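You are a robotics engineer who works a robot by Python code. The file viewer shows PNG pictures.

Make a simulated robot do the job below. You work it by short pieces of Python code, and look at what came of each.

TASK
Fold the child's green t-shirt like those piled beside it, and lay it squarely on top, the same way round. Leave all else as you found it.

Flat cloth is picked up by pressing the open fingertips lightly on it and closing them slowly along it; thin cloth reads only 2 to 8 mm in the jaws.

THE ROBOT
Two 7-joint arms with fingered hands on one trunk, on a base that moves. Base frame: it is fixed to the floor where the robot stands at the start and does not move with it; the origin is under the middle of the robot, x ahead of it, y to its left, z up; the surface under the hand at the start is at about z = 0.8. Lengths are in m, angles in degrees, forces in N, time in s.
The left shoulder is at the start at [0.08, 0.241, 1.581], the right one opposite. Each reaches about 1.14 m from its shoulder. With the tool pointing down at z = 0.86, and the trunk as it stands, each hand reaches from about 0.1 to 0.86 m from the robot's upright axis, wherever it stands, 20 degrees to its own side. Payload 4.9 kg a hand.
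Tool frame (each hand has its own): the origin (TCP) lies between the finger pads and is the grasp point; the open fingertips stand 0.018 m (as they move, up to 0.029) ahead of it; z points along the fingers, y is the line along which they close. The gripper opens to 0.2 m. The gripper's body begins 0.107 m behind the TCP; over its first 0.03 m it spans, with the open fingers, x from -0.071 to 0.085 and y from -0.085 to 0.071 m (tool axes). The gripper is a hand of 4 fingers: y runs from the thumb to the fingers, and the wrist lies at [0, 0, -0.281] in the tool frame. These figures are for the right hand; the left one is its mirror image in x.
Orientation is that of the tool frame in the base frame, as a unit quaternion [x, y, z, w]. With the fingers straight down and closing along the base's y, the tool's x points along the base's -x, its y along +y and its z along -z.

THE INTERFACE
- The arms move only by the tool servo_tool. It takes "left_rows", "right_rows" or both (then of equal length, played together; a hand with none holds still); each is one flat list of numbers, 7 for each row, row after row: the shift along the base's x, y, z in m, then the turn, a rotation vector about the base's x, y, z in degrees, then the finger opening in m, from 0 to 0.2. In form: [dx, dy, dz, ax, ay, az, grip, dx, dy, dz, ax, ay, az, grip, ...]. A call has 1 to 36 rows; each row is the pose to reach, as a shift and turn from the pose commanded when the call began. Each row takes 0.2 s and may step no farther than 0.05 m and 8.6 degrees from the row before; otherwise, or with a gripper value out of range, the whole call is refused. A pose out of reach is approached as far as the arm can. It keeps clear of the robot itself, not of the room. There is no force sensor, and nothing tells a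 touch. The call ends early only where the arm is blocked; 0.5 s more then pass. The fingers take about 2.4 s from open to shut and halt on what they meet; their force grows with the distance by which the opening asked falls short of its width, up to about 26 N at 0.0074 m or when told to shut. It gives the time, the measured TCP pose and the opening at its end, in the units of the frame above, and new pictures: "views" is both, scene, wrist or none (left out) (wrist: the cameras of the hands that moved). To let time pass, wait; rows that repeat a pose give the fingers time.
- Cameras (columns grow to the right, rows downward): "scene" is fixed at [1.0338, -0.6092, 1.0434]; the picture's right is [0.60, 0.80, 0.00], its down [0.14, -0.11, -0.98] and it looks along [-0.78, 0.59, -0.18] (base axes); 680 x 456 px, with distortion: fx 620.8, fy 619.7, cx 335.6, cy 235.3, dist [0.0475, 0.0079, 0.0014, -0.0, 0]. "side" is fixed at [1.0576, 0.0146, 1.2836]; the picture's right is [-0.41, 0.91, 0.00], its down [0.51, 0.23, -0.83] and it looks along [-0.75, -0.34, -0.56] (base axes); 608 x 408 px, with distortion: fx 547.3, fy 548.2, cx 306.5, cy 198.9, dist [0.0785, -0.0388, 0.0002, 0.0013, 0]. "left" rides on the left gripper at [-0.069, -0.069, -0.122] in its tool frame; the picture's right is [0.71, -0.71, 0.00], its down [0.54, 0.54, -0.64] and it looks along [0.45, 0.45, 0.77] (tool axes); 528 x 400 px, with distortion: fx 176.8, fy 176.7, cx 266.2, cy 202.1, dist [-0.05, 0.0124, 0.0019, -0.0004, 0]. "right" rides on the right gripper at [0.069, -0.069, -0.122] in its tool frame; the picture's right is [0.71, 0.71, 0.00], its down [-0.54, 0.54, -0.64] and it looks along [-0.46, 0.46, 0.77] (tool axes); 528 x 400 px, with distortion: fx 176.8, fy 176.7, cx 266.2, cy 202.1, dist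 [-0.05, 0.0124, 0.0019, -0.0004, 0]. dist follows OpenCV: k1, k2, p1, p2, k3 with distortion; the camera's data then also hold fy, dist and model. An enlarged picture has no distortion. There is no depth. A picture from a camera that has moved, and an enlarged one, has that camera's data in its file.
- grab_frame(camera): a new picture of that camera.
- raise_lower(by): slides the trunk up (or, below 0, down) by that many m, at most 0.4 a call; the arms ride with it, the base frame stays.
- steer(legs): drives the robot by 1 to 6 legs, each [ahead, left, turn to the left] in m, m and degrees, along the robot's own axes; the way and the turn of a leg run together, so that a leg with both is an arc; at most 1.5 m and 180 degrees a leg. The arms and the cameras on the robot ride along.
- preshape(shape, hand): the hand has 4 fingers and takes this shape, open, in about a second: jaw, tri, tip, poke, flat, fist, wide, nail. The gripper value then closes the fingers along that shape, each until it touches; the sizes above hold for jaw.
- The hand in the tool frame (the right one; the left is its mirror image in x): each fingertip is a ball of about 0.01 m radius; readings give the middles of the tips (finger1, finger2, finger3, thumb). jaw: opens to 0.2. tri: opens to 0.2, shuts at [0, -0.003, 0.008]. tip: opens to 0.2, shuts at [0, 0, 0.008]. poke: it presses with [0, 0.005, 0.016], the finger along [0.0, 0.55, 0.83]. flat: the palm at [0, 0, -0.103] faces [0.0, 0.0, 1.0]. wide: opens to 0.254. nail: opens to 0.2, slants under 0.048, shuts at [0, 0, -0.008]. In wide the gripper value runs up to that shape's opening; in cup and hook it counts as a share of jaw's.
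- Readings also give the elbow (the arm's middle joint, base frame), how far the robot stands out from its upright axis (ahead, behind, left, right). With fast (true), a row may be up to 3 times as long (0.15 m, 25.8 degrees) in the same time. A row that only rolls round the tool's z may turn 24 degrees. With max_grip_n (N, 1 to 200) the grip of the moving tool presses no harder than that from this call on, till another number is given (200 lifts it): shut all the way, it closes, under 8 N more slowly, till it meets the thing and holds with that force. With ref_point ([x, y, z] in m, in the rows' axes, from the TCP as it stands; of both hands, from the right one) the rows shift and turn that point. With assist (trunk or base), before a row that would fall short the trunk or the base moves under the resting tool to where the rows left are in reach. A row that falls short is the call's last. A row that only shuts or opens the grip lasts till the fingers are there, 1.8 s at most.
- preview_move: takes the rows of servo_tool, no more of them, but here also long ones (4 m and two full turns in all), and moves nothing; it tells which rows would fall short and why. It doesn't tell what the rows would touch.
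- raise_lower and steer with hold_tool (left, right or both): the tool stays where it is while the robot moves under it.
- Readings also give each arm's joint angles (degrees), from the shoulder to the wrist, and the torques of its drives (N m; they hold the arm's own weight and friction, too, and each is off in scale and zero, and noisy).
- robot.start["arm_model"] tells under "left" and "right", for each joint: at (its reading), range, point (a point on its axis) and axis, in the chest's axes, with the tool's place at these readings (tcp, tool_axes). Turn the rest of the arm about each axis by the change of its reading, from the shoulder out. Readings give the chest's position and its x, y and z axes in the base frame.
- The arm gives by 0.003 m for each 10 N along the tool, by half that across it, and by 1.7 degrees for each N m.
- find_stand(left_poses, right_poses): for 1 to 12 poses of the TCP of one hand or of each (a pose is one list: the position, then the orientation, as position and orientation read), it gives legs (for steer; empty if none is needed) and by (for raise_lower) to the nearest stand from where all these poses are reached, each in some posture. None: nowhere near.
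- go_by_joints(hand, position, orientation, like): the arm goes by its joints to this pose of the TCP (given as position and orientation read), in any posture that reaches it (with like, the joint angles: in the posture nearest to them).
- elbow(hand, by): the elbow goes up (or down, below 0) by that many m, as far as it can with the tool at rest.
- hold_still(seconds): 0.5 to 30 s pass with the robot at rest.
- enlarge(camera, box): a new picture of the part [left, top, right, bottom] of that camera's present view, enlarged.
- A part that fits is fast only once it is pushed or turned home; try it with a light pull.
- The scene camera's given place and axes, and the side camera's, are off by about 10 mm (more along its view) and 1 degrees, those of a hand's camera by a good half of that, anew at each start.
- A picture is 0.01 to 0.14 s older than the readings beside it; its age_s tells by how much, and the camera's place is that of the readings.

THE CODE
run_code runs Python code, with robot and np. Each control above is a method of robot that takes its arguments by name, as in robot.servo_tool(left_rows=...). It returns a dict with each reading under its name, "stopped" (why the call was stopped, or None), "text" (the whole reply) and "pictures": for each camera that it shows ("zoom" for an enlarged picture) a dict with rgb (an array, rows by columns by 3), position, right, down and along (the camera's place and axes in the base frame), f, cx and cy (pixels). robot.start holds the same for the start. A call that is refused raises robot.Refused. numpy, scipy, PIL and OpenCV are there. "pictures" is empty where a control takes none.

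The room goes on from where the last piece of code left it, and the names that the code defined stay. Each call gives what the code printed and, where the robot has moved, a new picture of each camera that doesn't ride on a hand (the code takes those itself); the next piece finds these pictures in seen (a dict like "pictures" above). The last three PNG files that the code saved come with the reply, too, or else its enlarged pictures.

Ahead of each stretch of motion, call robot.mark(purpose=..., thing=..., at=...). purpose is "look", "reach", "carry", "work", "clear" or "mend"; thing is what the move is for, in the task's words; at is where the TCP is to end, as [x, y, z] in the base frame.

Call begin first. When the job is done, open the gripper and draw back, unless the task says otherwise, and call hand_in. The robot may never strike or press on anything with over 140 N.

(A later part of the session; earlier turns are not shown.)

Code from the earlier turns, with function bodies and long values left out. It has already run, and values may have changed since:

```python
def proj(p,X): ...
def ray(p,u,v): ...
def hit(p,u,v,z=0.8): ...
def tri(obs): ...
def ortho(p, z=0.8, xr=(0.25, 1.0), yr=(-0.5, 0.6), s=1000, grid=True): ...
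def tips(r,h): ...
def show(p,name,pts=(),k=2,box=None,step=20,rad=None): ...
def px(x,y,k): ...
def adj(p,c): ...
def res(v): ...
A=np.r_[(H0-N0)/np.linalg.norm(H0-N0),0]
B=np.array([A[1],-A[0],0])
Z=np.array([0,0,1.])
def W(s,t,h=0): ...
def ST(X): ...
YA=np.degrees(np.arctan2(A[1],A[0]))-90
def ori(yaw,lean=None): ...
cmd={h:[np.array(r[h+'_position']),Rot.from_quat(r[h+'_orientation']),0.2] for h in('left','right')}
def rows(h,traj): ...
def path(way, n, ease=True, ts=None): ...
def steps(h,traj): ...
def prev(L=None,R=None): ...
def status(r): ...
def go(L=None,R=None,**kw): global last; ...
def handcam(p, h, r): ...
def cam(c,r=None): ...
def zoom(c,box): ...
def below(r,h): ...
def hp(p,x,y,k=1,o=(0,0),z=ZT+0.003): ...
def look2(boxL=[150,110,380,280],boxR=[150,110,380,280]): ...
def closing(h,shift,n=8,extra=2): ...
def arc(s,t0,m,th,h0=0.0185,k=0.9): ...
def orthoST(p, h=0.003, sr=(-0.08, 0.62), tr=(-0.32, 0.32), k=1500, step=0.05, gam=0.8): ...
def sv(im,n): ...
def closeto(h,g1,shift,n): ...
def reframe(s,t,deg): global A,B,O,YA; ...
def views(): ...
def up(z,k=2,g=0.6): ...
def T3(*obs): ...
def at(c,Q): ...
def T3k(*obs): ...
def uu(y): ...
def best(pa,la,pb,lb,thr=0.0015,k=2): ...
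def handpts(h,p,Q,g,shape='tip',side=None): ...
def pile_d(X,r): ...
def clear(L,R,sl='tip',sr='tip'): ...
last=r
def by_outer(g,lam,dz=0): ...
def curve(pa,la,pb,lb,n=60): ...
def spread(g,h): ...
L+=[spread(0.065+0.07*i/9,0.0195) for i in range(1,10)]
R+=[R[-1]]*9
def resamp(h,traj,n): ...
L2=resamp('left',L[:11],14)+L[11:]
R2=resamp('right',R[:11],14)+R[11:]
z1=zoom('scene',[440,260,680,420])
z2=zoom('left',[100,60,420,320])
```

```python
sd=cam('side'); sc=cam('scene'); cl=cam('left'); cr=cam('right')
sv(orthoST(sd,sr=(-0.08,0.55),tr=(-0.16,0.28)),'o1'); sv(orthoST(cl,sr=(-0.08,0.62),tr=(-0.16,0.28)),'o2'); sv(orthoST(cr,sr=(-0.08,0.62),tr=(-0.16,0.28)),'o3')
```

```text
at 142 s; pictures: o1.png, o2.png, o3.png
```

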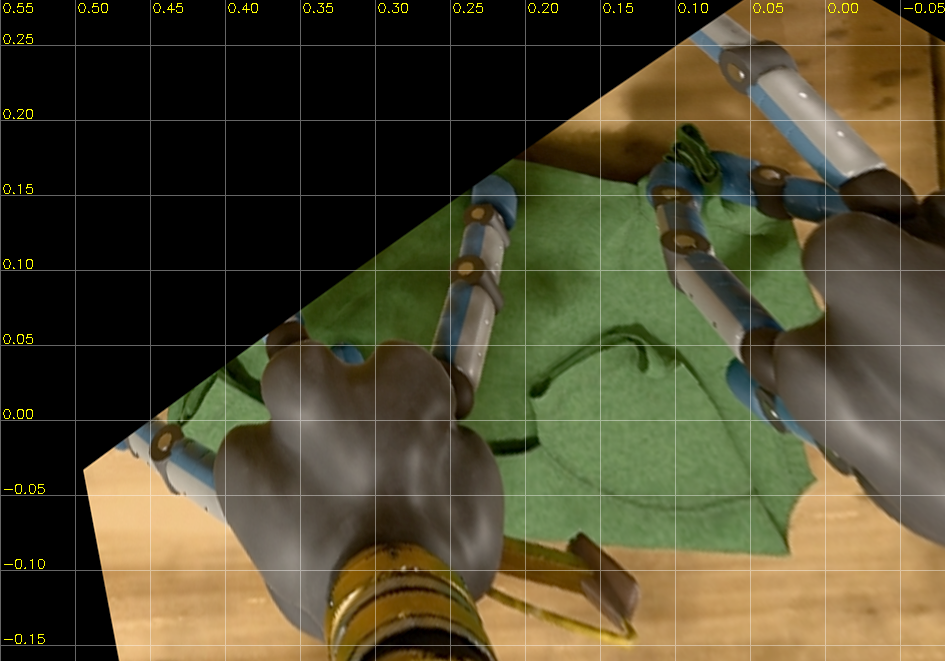

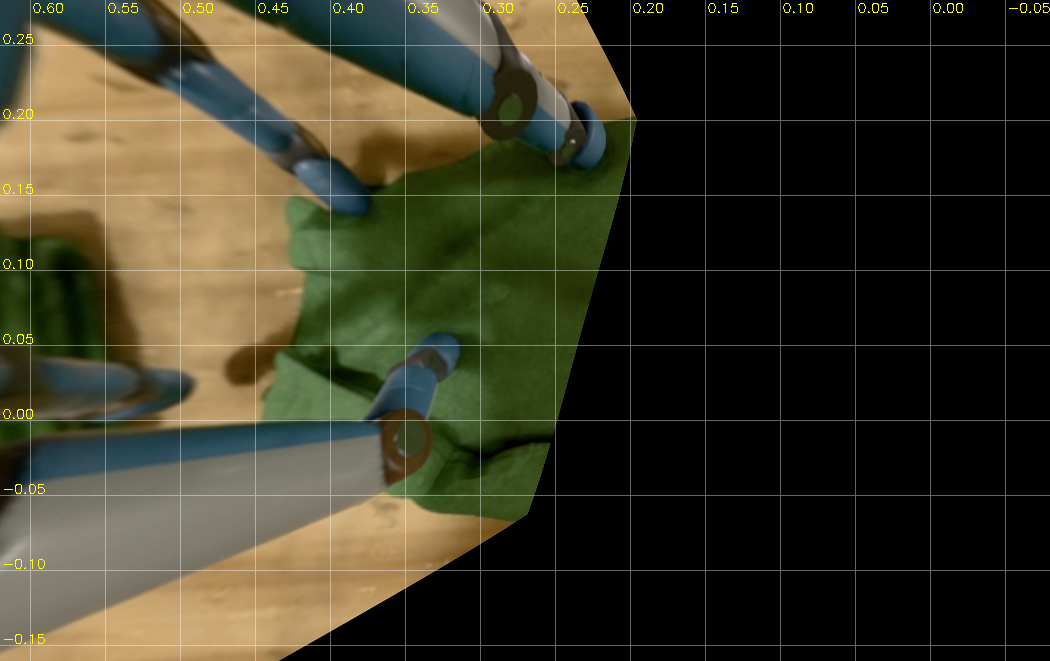

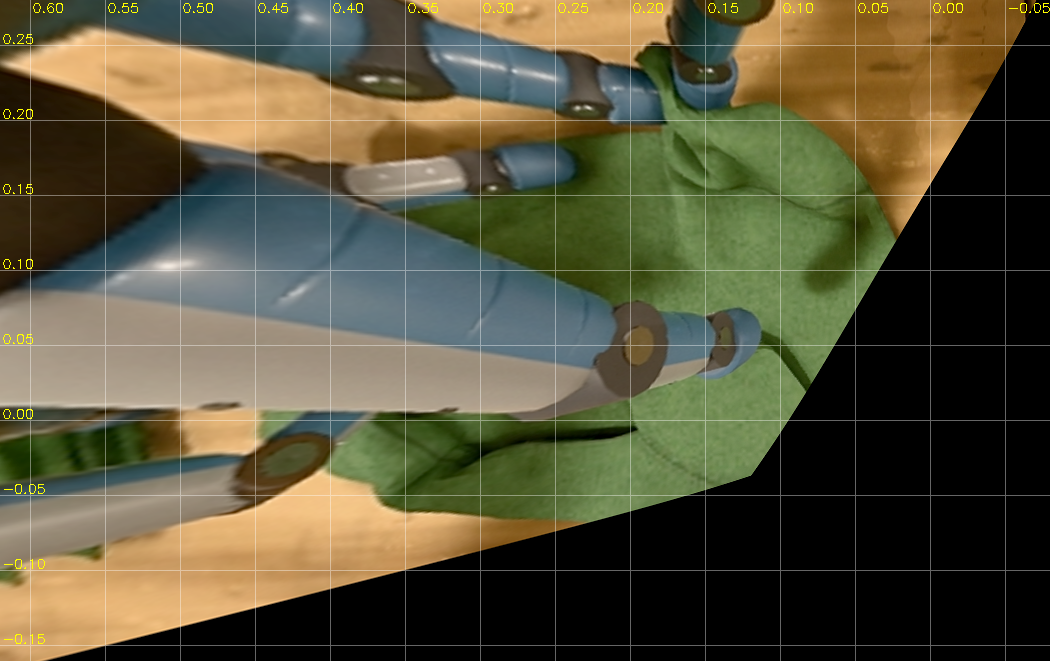

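```python
z1=zoom('left',[200,170,330,268]); sv(up(z1,2,0.6),'z1')
z2=zoom('left',[290,100,440,240]); sv(up(z2,2,0.6),'z2')
z3=zoom('right',[330,20,528,260]); sv(up(z3,2,0.7),'z3')
```

```text
at 142 s; pictures: z1.png, z2.png, z3.png
```

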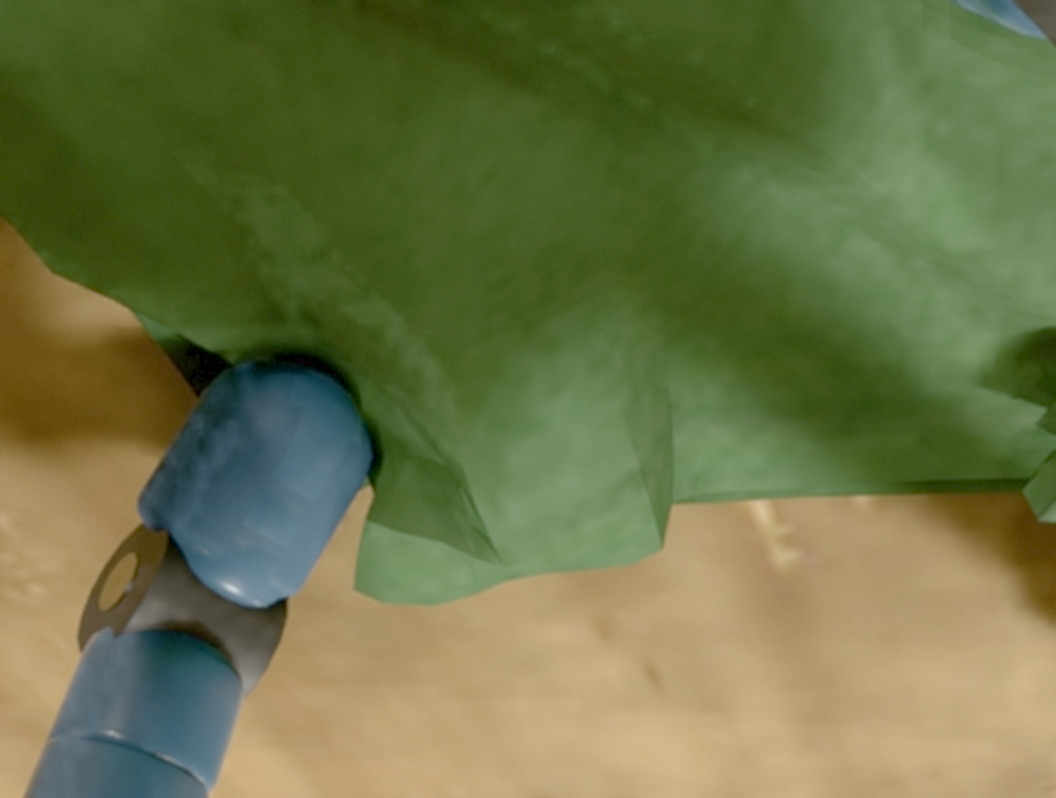

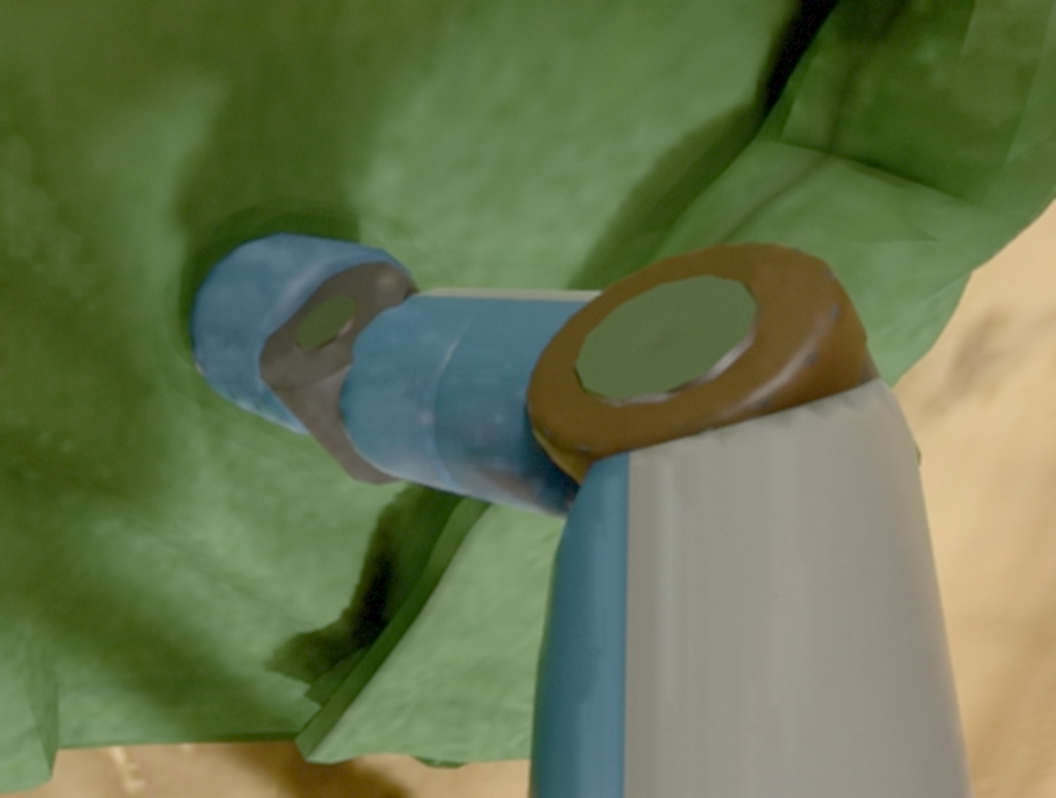

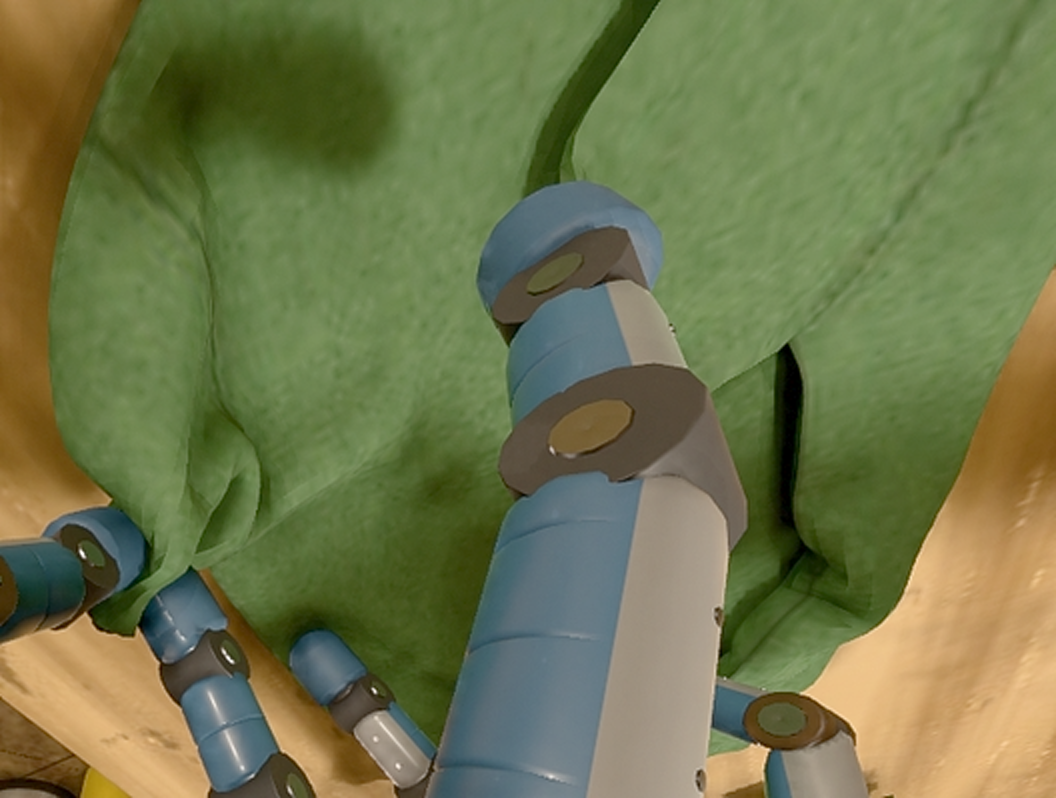

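```python
p,Q,g=cmd['left']
Q1=ori(YA-57,-uu(57)*1.0)
p1=p+0.004*A-0.048*B-0.0005*Z
L=path([(p,Q,g),(p1,Q1,g)],7)
print(steps('left',L)); clear(L,None)
robot.mark(purpose='mend',thing="green t-shirt, hem end",at=[float(x) for x in p1])
go(L,None)
cl=cam('left'); sv(orthoST(cl,sr=(0.1,0.62),tr=(-0.16,0.28)),'o2')
z1=zoom('scene',[440,260,680,420]); sv(up(z1,2,0.6),'z1'); 
z2=zoom('left',[100,60,420,320]); sv(up(z2,2,0.7),'z2')
```

```text
(np.float64(0.0086), np.float64(0.6))
hands [60, 63, 67, 71, 76, 80, 82]
pile [37, 36, 33, 31, 29, 27, 26]
lowL [-3, -3, -3, -4, -4, -4, -4]
lowR [56, 56, 56, 56, 56, 56, 56]
t 143.6 stopped None
left [ 0.6842 -0.0073  0.8208] st [0.3563 0.0499 0.0212] err [ 4.4 -2.3  2.2] ang 0.7 gap 0.0931
  tips [[-0.1433, -0.0001, -0.0108], [-0.0008, 0.0556, 0.0067], [0.1407, 0.0005, -0.0089], [0.0008, -0.0538, 0.0075]] tipz [0.0335 0.0158 0.0286 0.0124]
  q [-25.3, 25.2, 4.0, 74.7, -2.3, -98.1, 43.3] tq [-1.71, 21.82, -0.55, 6.72, 0.25, -1.44, 0.07] elb [0.288, 0.1449, 1.0746]
right [ 0.7844 -0.2545  0.8743] st [0.1324 0.1949 0.0747] err [-0.   0.5 -3.3] ang 0.4 gap 0.0
  tips [[0.1158, 0.0006, 0.006], [0.0004, 0.009, 0.0093], [-0.1162, 0.0004, 0.006], [-0.0001, -0.0111, 0.0091]] tipz [0.068  0.0654 0.0694 0.0656]
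  q [5.1, 34.2, -7.0, 67.7, 3.8, -101.2, -91.5] tq [1.29, 36.38, 2.94, 16.52, -0.34, 0.12, 0.0] elb [0.3645, -0.2612, 1.115]
at 144 s; pictures: scene, side, o2.png, z1.png, z2.png
```

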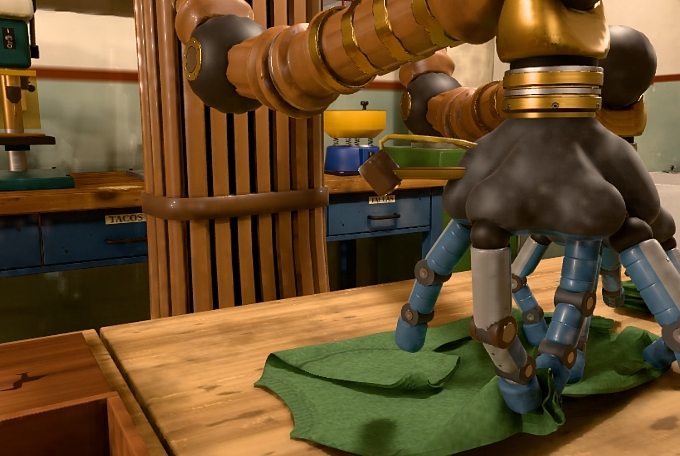

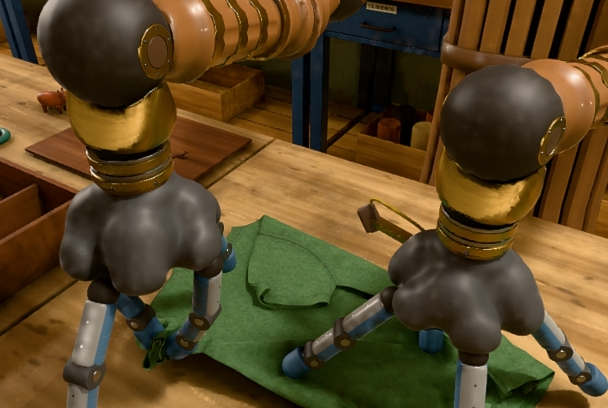

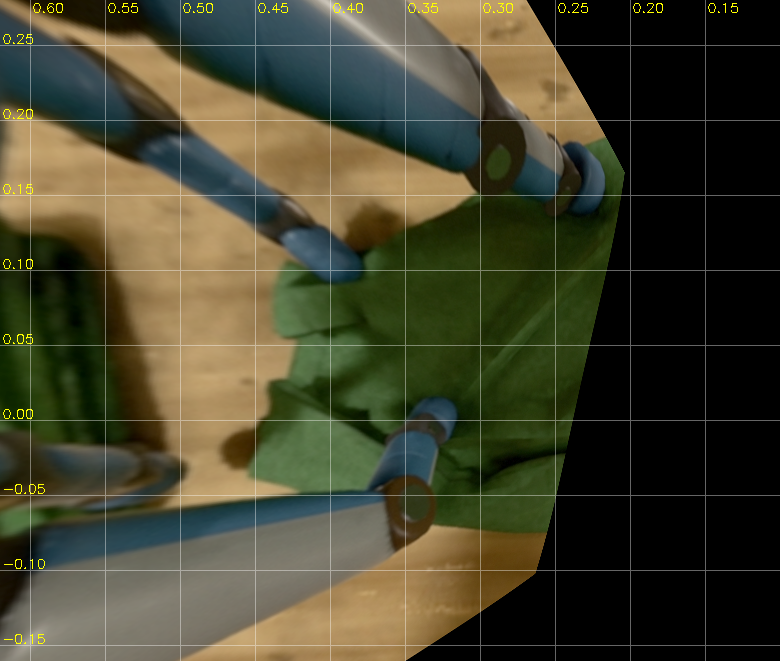

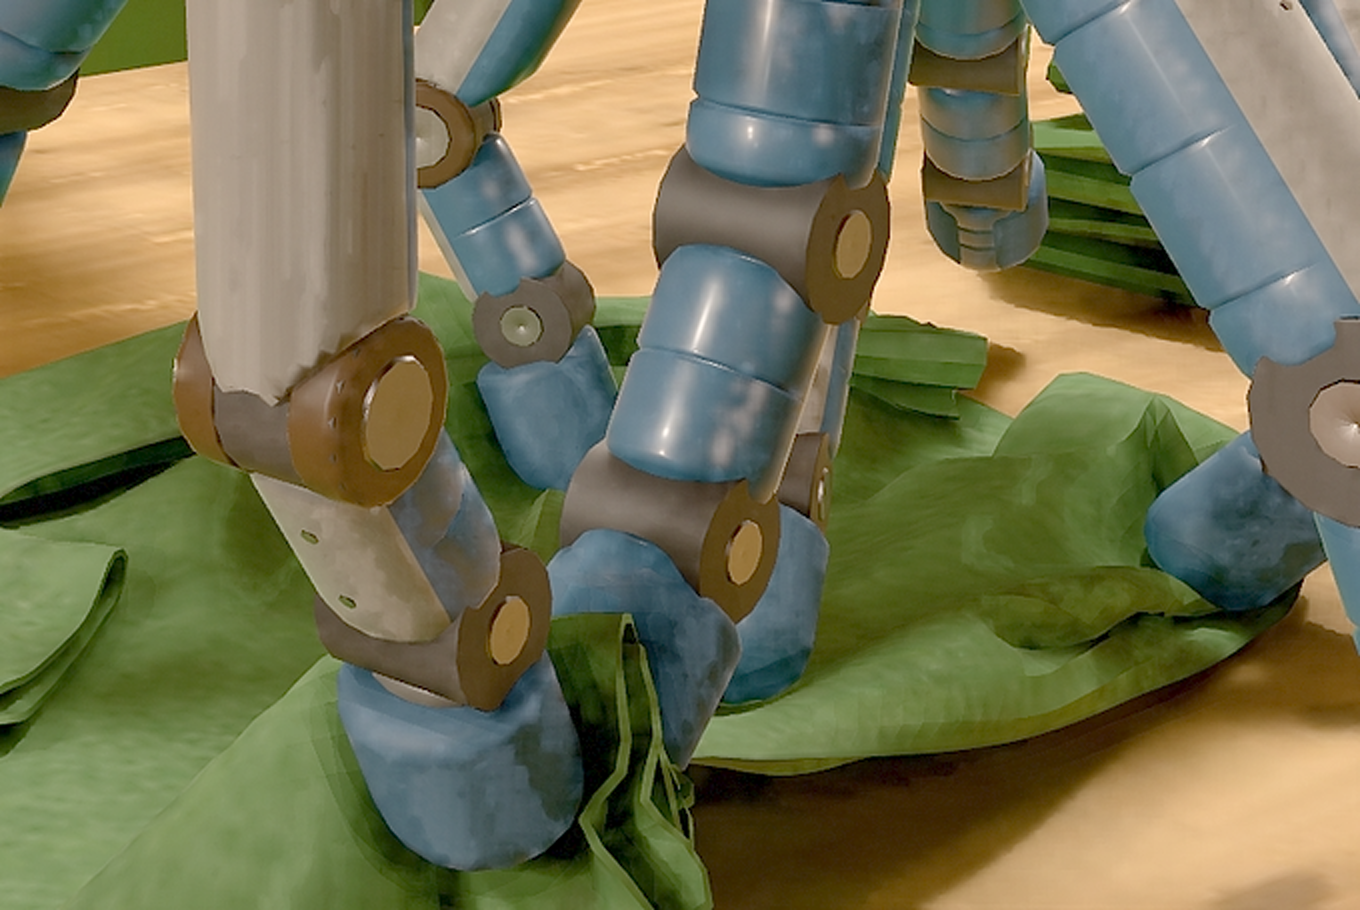

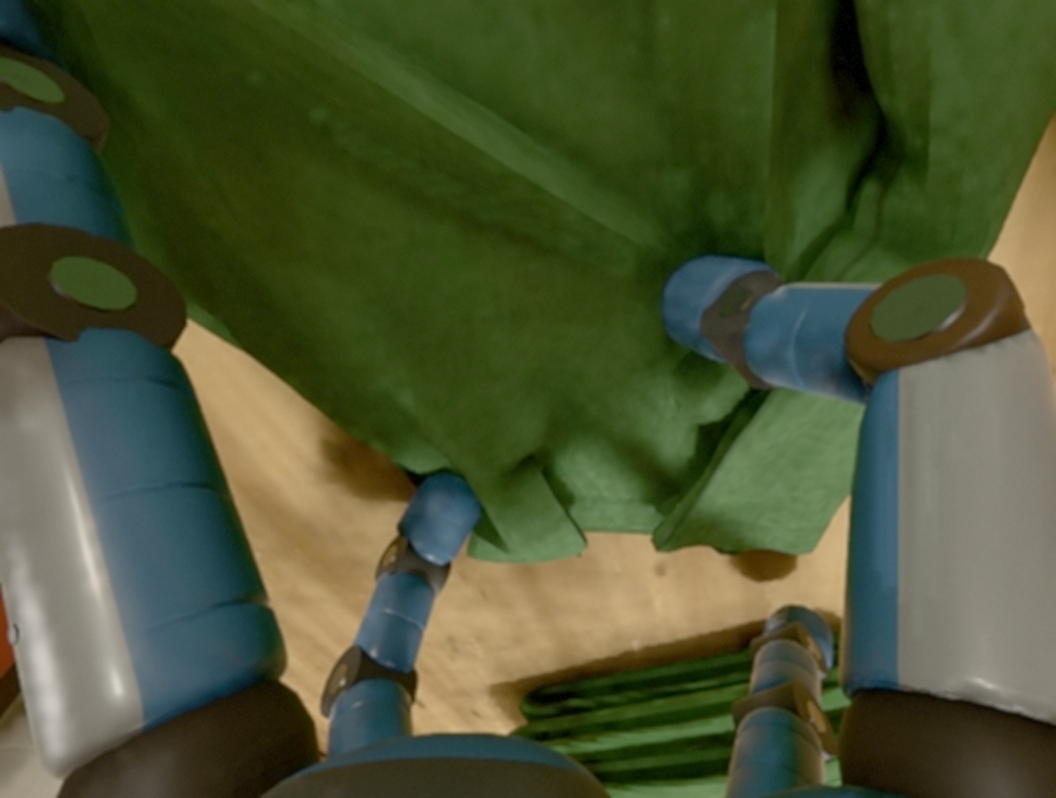

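```python
p,Q,g=cmd['left']; pr,Qr,gr=cmd['right']
L=path([(p,Q,g),(p+0.02*Z,Q,0.11),(W(0.375,0.065,0.10),ori(YA-60),0.08)],8)
R=path([(pr,Qr,gr),(W(0.128,0.175,0.105),Qr,0),(W(0.125,0.125,0.138),ori(YA+6,-B*3),0)],8)
print(steps('left',L),steps('right',R)); clear(L,R)
robot.mark(purpose='mend',thing="green t-shirt, far seam",at=[float(x) for x in L[-1][0]])
go(L,R)
z1=zoom('scene',[480,280,680,410]); sv(up(z1,2,0.6),'z1')
z2=zoom('left',[100,60,400,290]); sv(up(z2,2,0.7),'z2')
cl=cam('left'); sv(orthoST(cl,sr=(0.1,0.62),tr=(-0.16,0.28)),'o2')
print([(j['at'],j['range']) for j in robot.start['arm_model']['left']['joints']] if 'joints' in robot.start['arm_model']['left'] else robot.start['arm_model']['left'])
```

```text
(np.float64(0.0134), np.float64(0.6)) (np.float64(0.0143), np.float64(2.1))
hands [80, 77, 74, 70, 67, 66, 67, 69]
pile [26, 26, 26, 27, 31, 37, 43, 47]
lowL [3, 13, 26, 38, 51, 62, 72, 78]
lowR [63, 72, 82, 91, 100, 107, 111, 113]
t 146.1 stopped None
left [0.7041 0.0071 0.8972] st [0.3742 0.0667 0.0976] err [ 1.5 -1.1 -2.4] ang 0.3 gap 0.0798
  tips [[-0.1465, 0.0006, -0.0124], [0.0002, 0.0497, 0.0082], [0.1459, -0.0004, -0.0128], [0.0, -0.0498, 0.0085]] tipz [0.1102 0.0893 0.1102 0.0892]
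  q [-23.2, 29.4, 3.8, 78.6, -1.9, -107.8, 38.2] tq [-1.09, 29.95, -0.9, 10.1, 0.15, -0.64, 0.01] elb [0.3153, 0.1424, 1.093]
right [ 0.7119 -0.2472  0.9354] st [0.1259 0.1223 0.1358] err [-2.4  1.4 -2.2] ang 0.2 gap 0.0
  tips [[0.1158, 0.0006, 0.006], [0.0004, 0.009, 0.0093], [-0.1162, 0.0004, 0.006], [-0.0001, -0.0111, 0.0091]] tipz [0.1235 0.1264 0.1361 0.1268]
  q [4.9, 24.6, -6.2, 91.9, 2.0, -113.1, -83.5] tq [-0.39, 30.3, 1.76, 15.92, -0.02, -0.12, -0.09] elb [0.3022, -0.2575, 1.0742]
{'at': [-21.34, 11.91, 0.79, 97.4, -0.22, -109.19, 110.5], 'range': [[-107.0, 107.0], [-66.0, 124.0], [-147.0, 147.0], [2.0, 147.0], [-164.0, 164.0], [-115.0, 115.0], [-172.0, 172.0]], 'point': [[0.0746, 0.2427, 0.1104], [0.0749, 0.2426, 0.0001], [0.1011, 0.2324, -0.131], [0.2002, 0.1944, -0.4284], [0.3297, 0.1458, -0.4234], [0.5775, 0.053, -0.3296], [0.5779, 0.053, -0.3996]], 'axis': [[-0.0032, 0.0011, 1.0], [-0.3639, -0.9314, -0.0002], [-0.1954, 0.0761, 0.9778], [-0.3513, -0.9362, 0.0027], [-0.8828, 0.3303, -0.3339], [-0.3502, -0.9367, -0.0009], [-0.0054, 0.0011, 1.0]], 'slides': [False, False, False, False, False, False, False], 'tcp': [0.5791, 0.0527, -0.6103], 'tool_axes': [[-1.0, 0.0, -0.0054], [0.0, 1.0, -0.0011], [0.0054, -0.0011, -1.0]]}
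at 146 s; pictures: scene, side, z1.png, z2.png, o2.png
```

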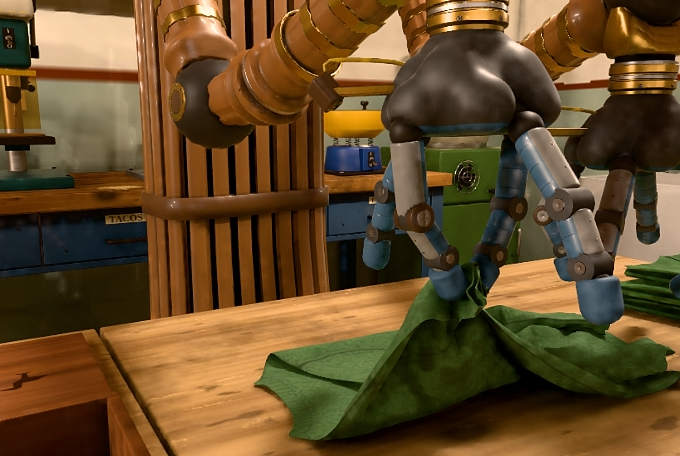

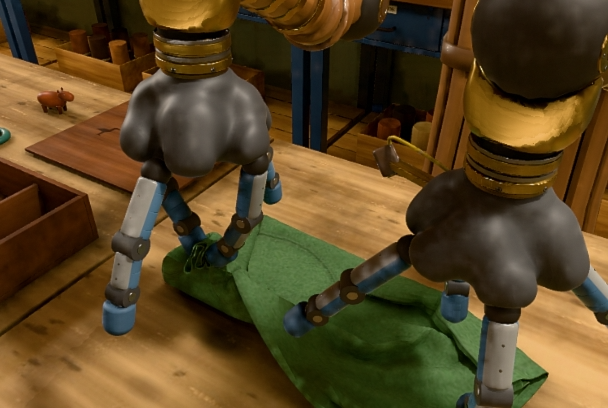

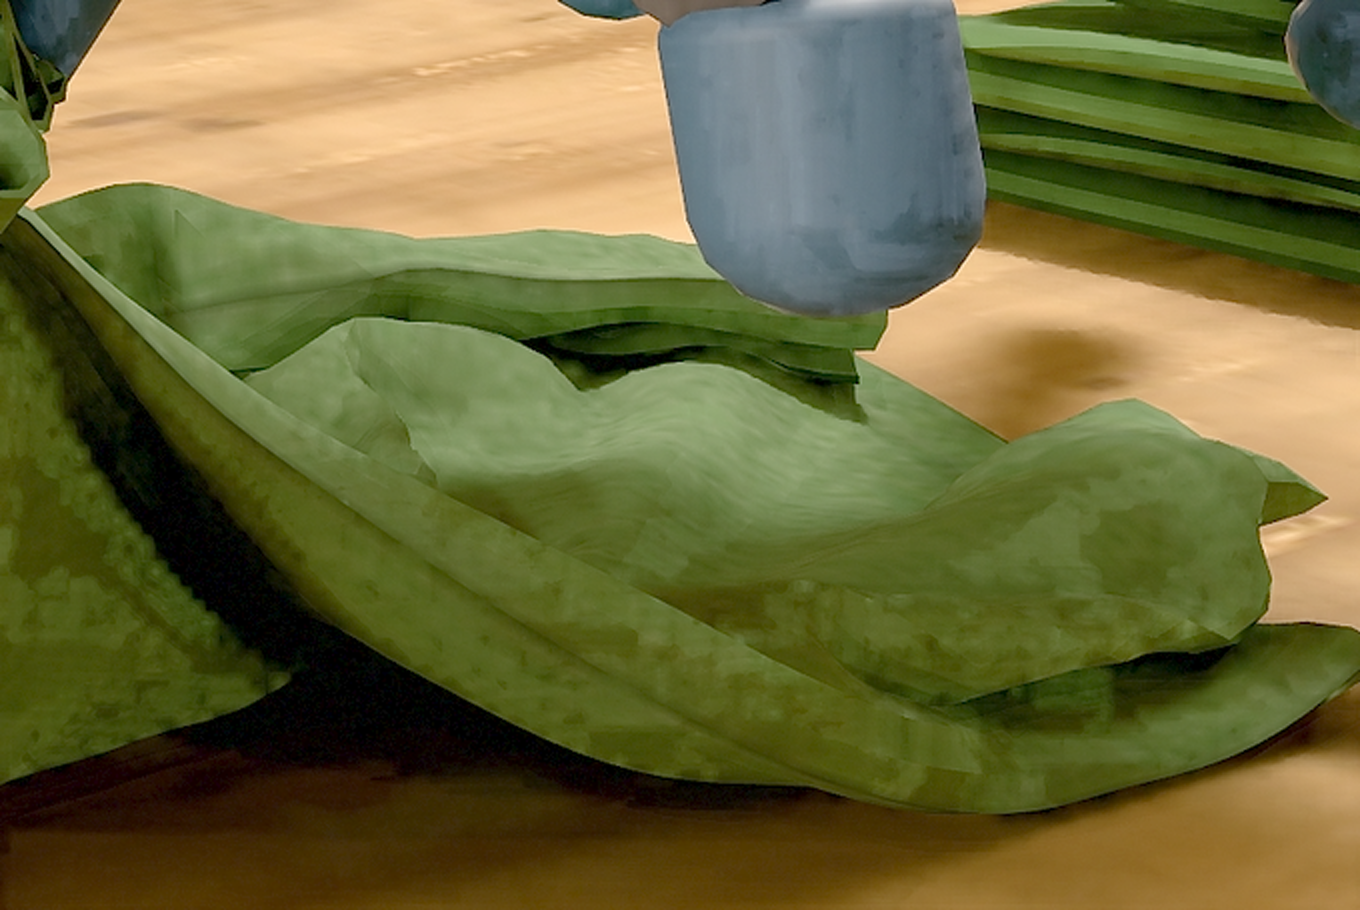

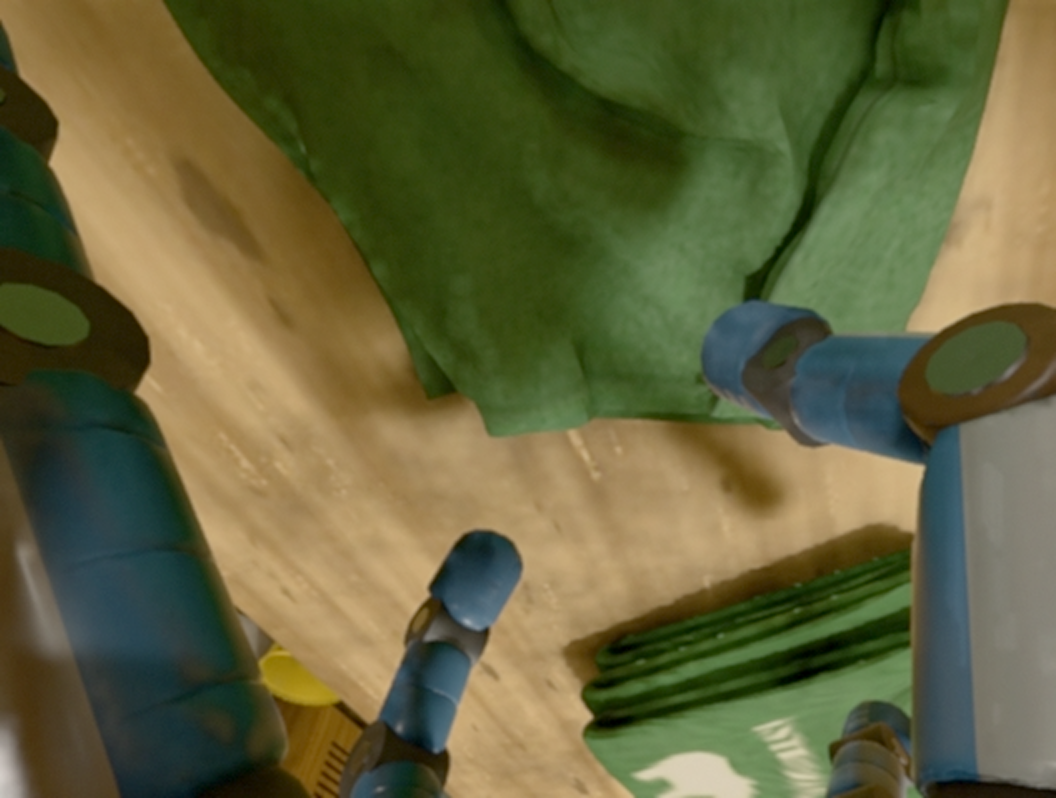

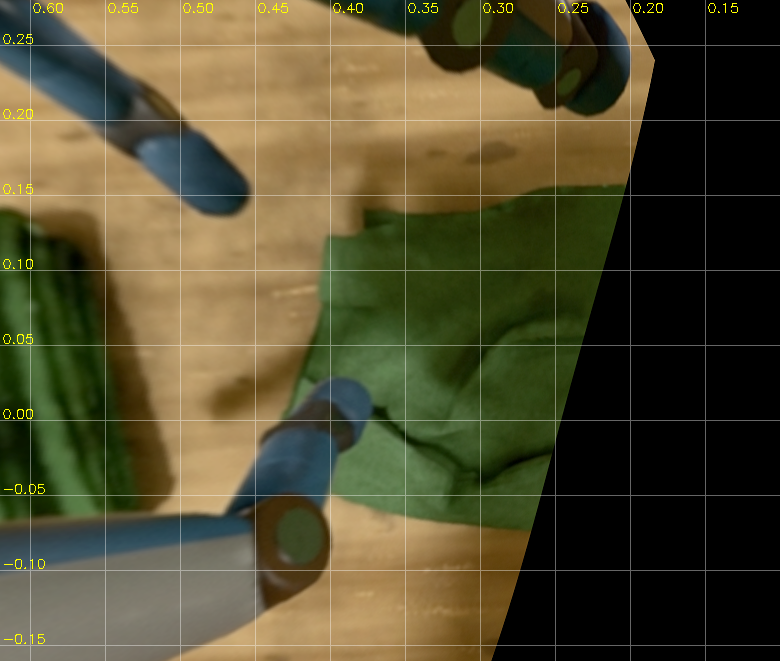

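```python
z3=zoom('left',[190,140,290,215]); sv(up(z3,2,0.55),'z3')
z4=zoom('right',[290,150,390,250]); sv(up(z4,2,0.6),'z4')
z5=zoom('scene',[600,330,680,400]); sv(up(z5,2,0.6),'z5')
```

```text
at 146 s; pictures: z3.png, z4.png, z5.png
```

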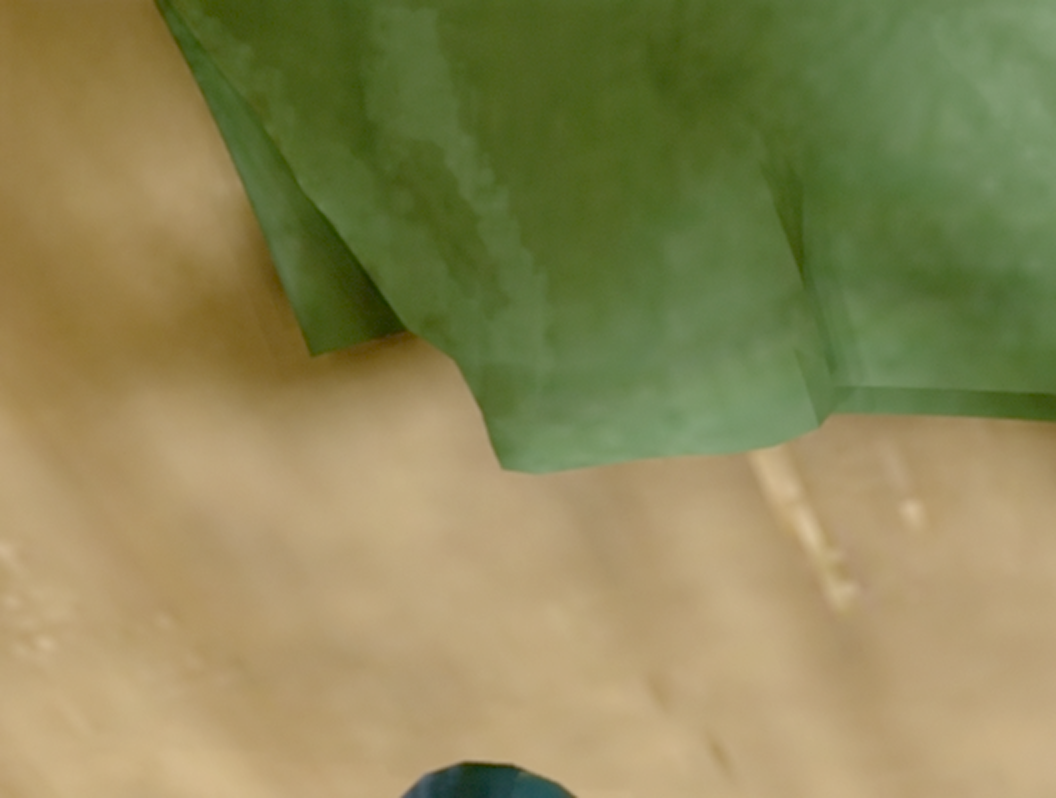

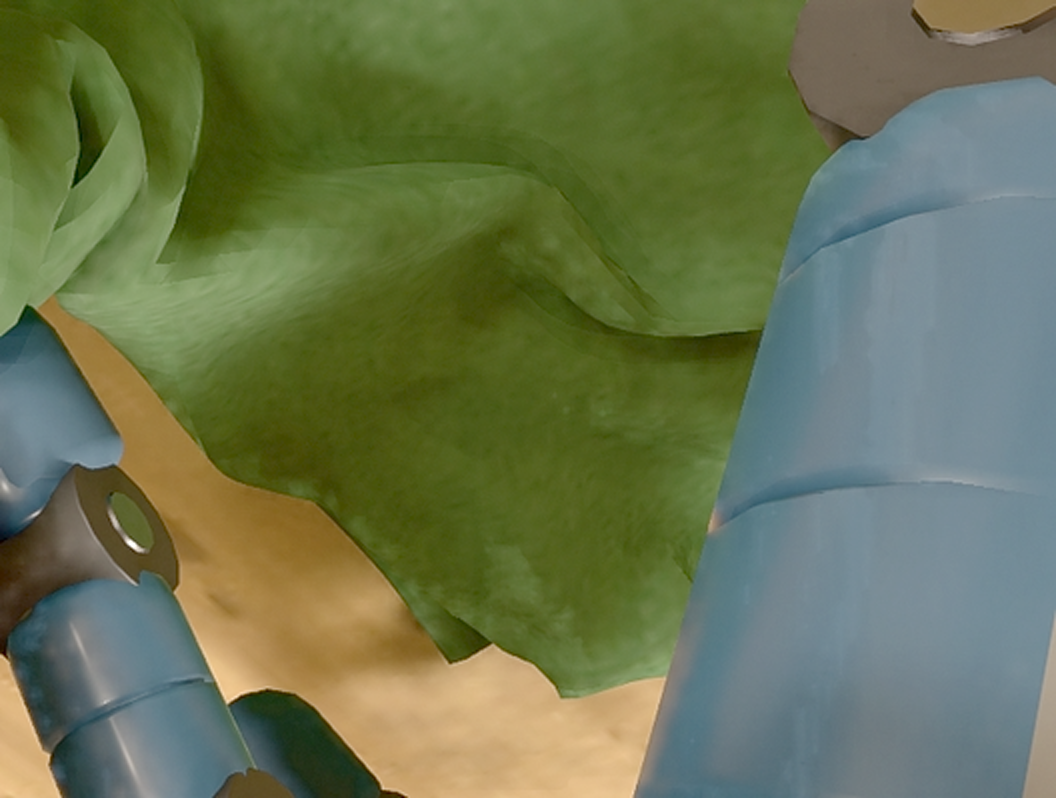

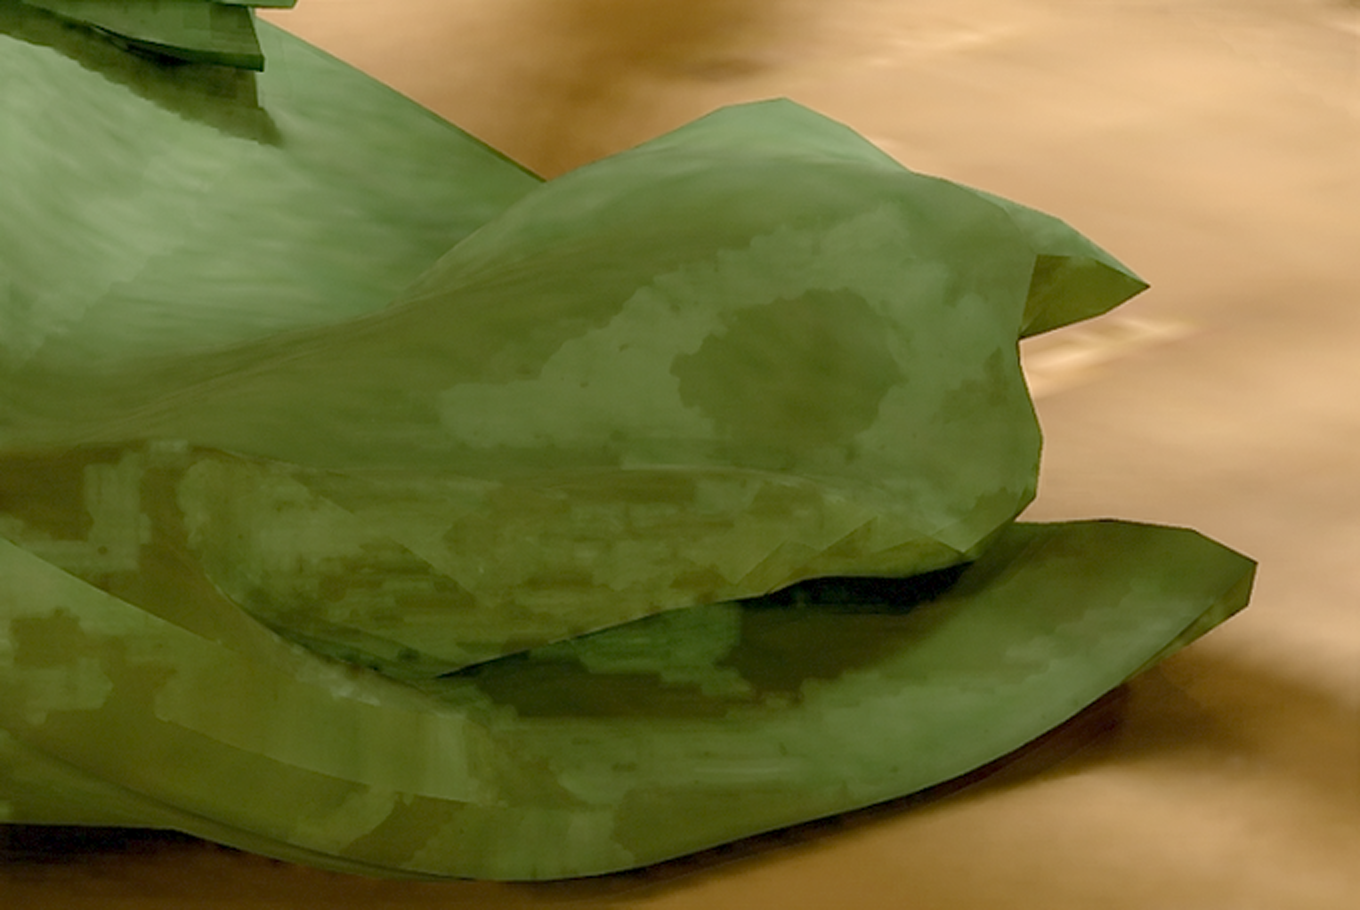

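```python
print('corner',T3k((z3,312,355,2),(z4,450,662,2),(z5,1256,563,2)),T3k((z3,312,355,2),(z5,1256,563,2)),T3k((z3,312,355,2),(z5,1248,604,2)),T3k((z3,312,355,2),(z4,450,662,2)))
print('hump tip',T3k((z3,503,469,2),(z4,562,697,2),(z5,1149,287,2)),T3k((z3,503,469,2),(z5,1149,287,2)),T3k((z3,503,469,2),(z4,562,697,2)))
print('seam'); curve(z3,[(290,300),(255,215),(215,115),(160,5)],z5,[(1256,563),(1130,680),(1000,760),(800,830),(600,876),(400,865),(180,800),(0,730)])
print('hump edge'); curve(z3,[(455,362),(410,332),(330,220),(270,140)],z5,[(1035,258),(1020,345),(1040,440),(1033,497),(965,555),(800,560),(600,580),(400,600)])
```

```text
corner (array([0.3739, 0.1377, 0.0114]), [0.001, 0.002, 0.0014]) (array([0.3746, 0.1371, 0.0123]), [0.0004, 0.0004]) (array([0.3751, 0.1375, 0.0096]), [0.0006, 0.0006]) (array([0.3772, 0.1396, 0.0064]), [0.0002, 0.0002])
hump tip (array([0.39  , 0.1164, 0.0228]), [0.0008, 0.002, 0.0013]) (array([0.3905, 0.116 , 0.0238]), [0.0003, 0.0003]) (array([0.3937, 0.1178, 0.0179]), [0.0001, 0.0001])
seam
(290, 300) [1188.  626.] (array([0.3678, 0.1374, 0.009 ]), [0.0001, 0.0001])
(255, 215) [1099.  699.] (array([0.3575, 0.138 , 0.0055]), [0.0, 0.0])
(215, 115) [979. 767.] (array([0.3452, 0.1378, 0.0026]), [0.0001, 0.0001])
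(160, 5) [848. 813.] (array([0.3314, 0.1379, 0.0019]), [0.0003, 0.0003])
hump edge
(455, 362) [1024.  363.] (array([0.3759, 0.1167, 0.0206]), [0.0, 0.0])
(410, 332) [1033.  408.] (array([0.3713, 0.1209, 0.0193]), [0.0001, 0.0001])
(330, 220) [974. 547.] (array([0.3578, 0.1266, 0.0128]), [0.0002, 0.0002])
(270, 140) [886. 557.] (array([0.3458, 0.1281, 0.0148]), [0.0002, 0.0002])
at 146 s; pictures: none, as the robot has not moved
```

```python
def span(th,fi,h,leanA=0.0,leanF=0.0):
    th=np.array(th,float);fi=np.array(fi,float); v=fi-th; d=np.degrees(np.arctan2(v[1],v[0])); c=(th+fi)/2
    Q=ori(YA-d,uu(d-90)*leanA+uu(d)*leanF)
    return (at(W(c[0],c[1],h),Q),Q,float(np.linalg.norm(v)-0.02))
TH=(0.382,-0.006); FI=(0.367,0.131)
w1=span(TH,FI,0.075,3,1); w2=span(TH,FI,0.036,3,1)
L=path([tuple(cmd['left']),w1,w2],10,ts=[0,0.7,1])
print(steps('left',L)); clear(L,None); prev(L)
```

```text
(np.float64(0.0137), np.float64(6.4))
hands [65, 60, 58, 60, 66, 77, 85, 91, 97, 102]
pile [46, 43, 40, 36, 32, 29, 25, 18, 13, 13]
lowL [78, 77, 75, 72, 68, 63, 57, 45, 31, 21]
lowR [113, 113, 113, 113, 113, 113, 113, 113, 113, 113]
every row is in reach
left fingertips at the last pose, as now bent (base frame): [[0.659, -0.131, 0.862], [0.749, -0.008, 0.832], [0.745, 0.147, 0.846], [0.654, 0.022, 0.834]]
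at 146 s; pictures: scene, side
```

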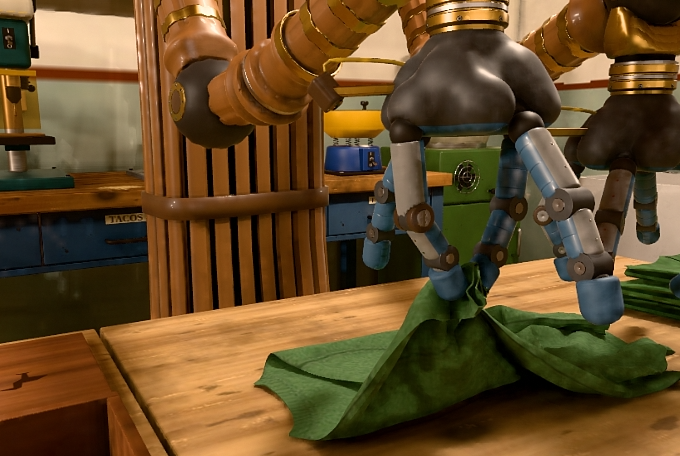

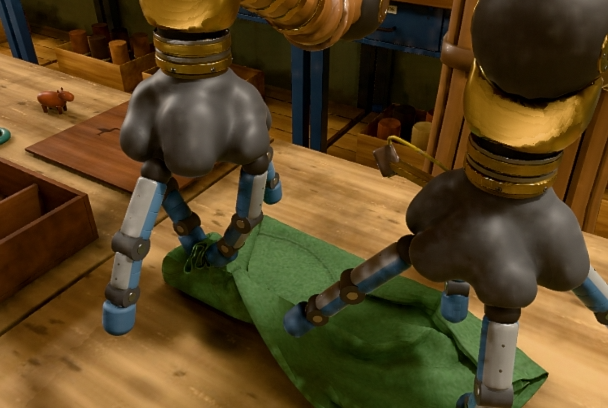

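```python
TH=(0.372,-0.009); FI=(0.367,0.131)
w1=span(TH,FI,0.075,3,1); w2=span(TH,FI,0.040,3,1)
L=path([tuple(cmd['left']),w1,w2],9,ts=[0,0.7,1])
print(steps('left',L)); clear(L,None)
robot.mark(purpose='mend',thing="green t-shirt, far hem corner",at=[float(x) for x in L[-1][0]])
go(L,None)
print([ST(x).round(4) for x in tips(last,'left')])
z5=zoom('scene',[580,310,680,400]); sv(up(z5,2,0.6),'z5')
z2=zoom('left',[150,130,400,320]); sv(up(z2,2,0.6),'z2')
```

```text
(np.float64(0.0136), np.float64(6.4))
hands [64, 59, 56, 58, 65, 75, 80, 86, 92]
pile [46, 43, 40, 36, 31, 28, 21, 15, 14]
lowL [78, 76, 74, 70, 65, 60, 49, 35, 25]
lowR [113, 113, 113, 113, 113, 113, 113, 113, 113]
t 148.4 stopped None
left [0.6989 0.0022 0.8454] st [0.3684 0.0625 0.0458] err [ 1.1 -1.7 -2.2] ang 0.2 gap 0.119
  tips [[-0.1465, 0.0006, -0.0124], [0.0, 0.0689, 0.0084], [0.1459, -0.0004, -0.0128], [-0.0005, -0.0708, 0.0074]] tipz [0.0662 0.0362 0.0506 0.0397]
  q [-18.8, 28.2, -1.5, 73.3, 4.0, -101.9, 7.8] tq [-1.45, 29.53, -0.08, 10.65, 0.23, -0.72, 0.04] elb [0.3148, 0.1595, 1.0899]
right [ 0.7121 -0.2472  0.9353] st [0.126  0.1225 0.1357] err [-2.2  1.4 -2.3] ang 0.3 gap 0.0
  tips [[0.1158, 0.0006, 0.006], [0.0004, 0.009, 0.0093], [-0.1162, 0.0004, 0.006], [-0.0001, -0.0111, 0.0091]] tipz [0.1234 0.1263 0.136  0.1267]
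  q [4.9, 24.7, -6.2, 91.8, 2.1, -113.1, -83.6] tq [-0.09, 29.91, 2.7, 15.81, -0.06, 0.04, 0.0] elb [0.3053, -0.2547, 1.0714]
[array([0.2229, 0.0578, 0.0662]), array([0.3653, 0.1312, 0.0362]), array([0.5147, 0.0679, 0.0506]), array([ 0.3703, -0.0084,  0.0397])]
at 151 s; pictures: scene, side, z5.png, z2.png
```

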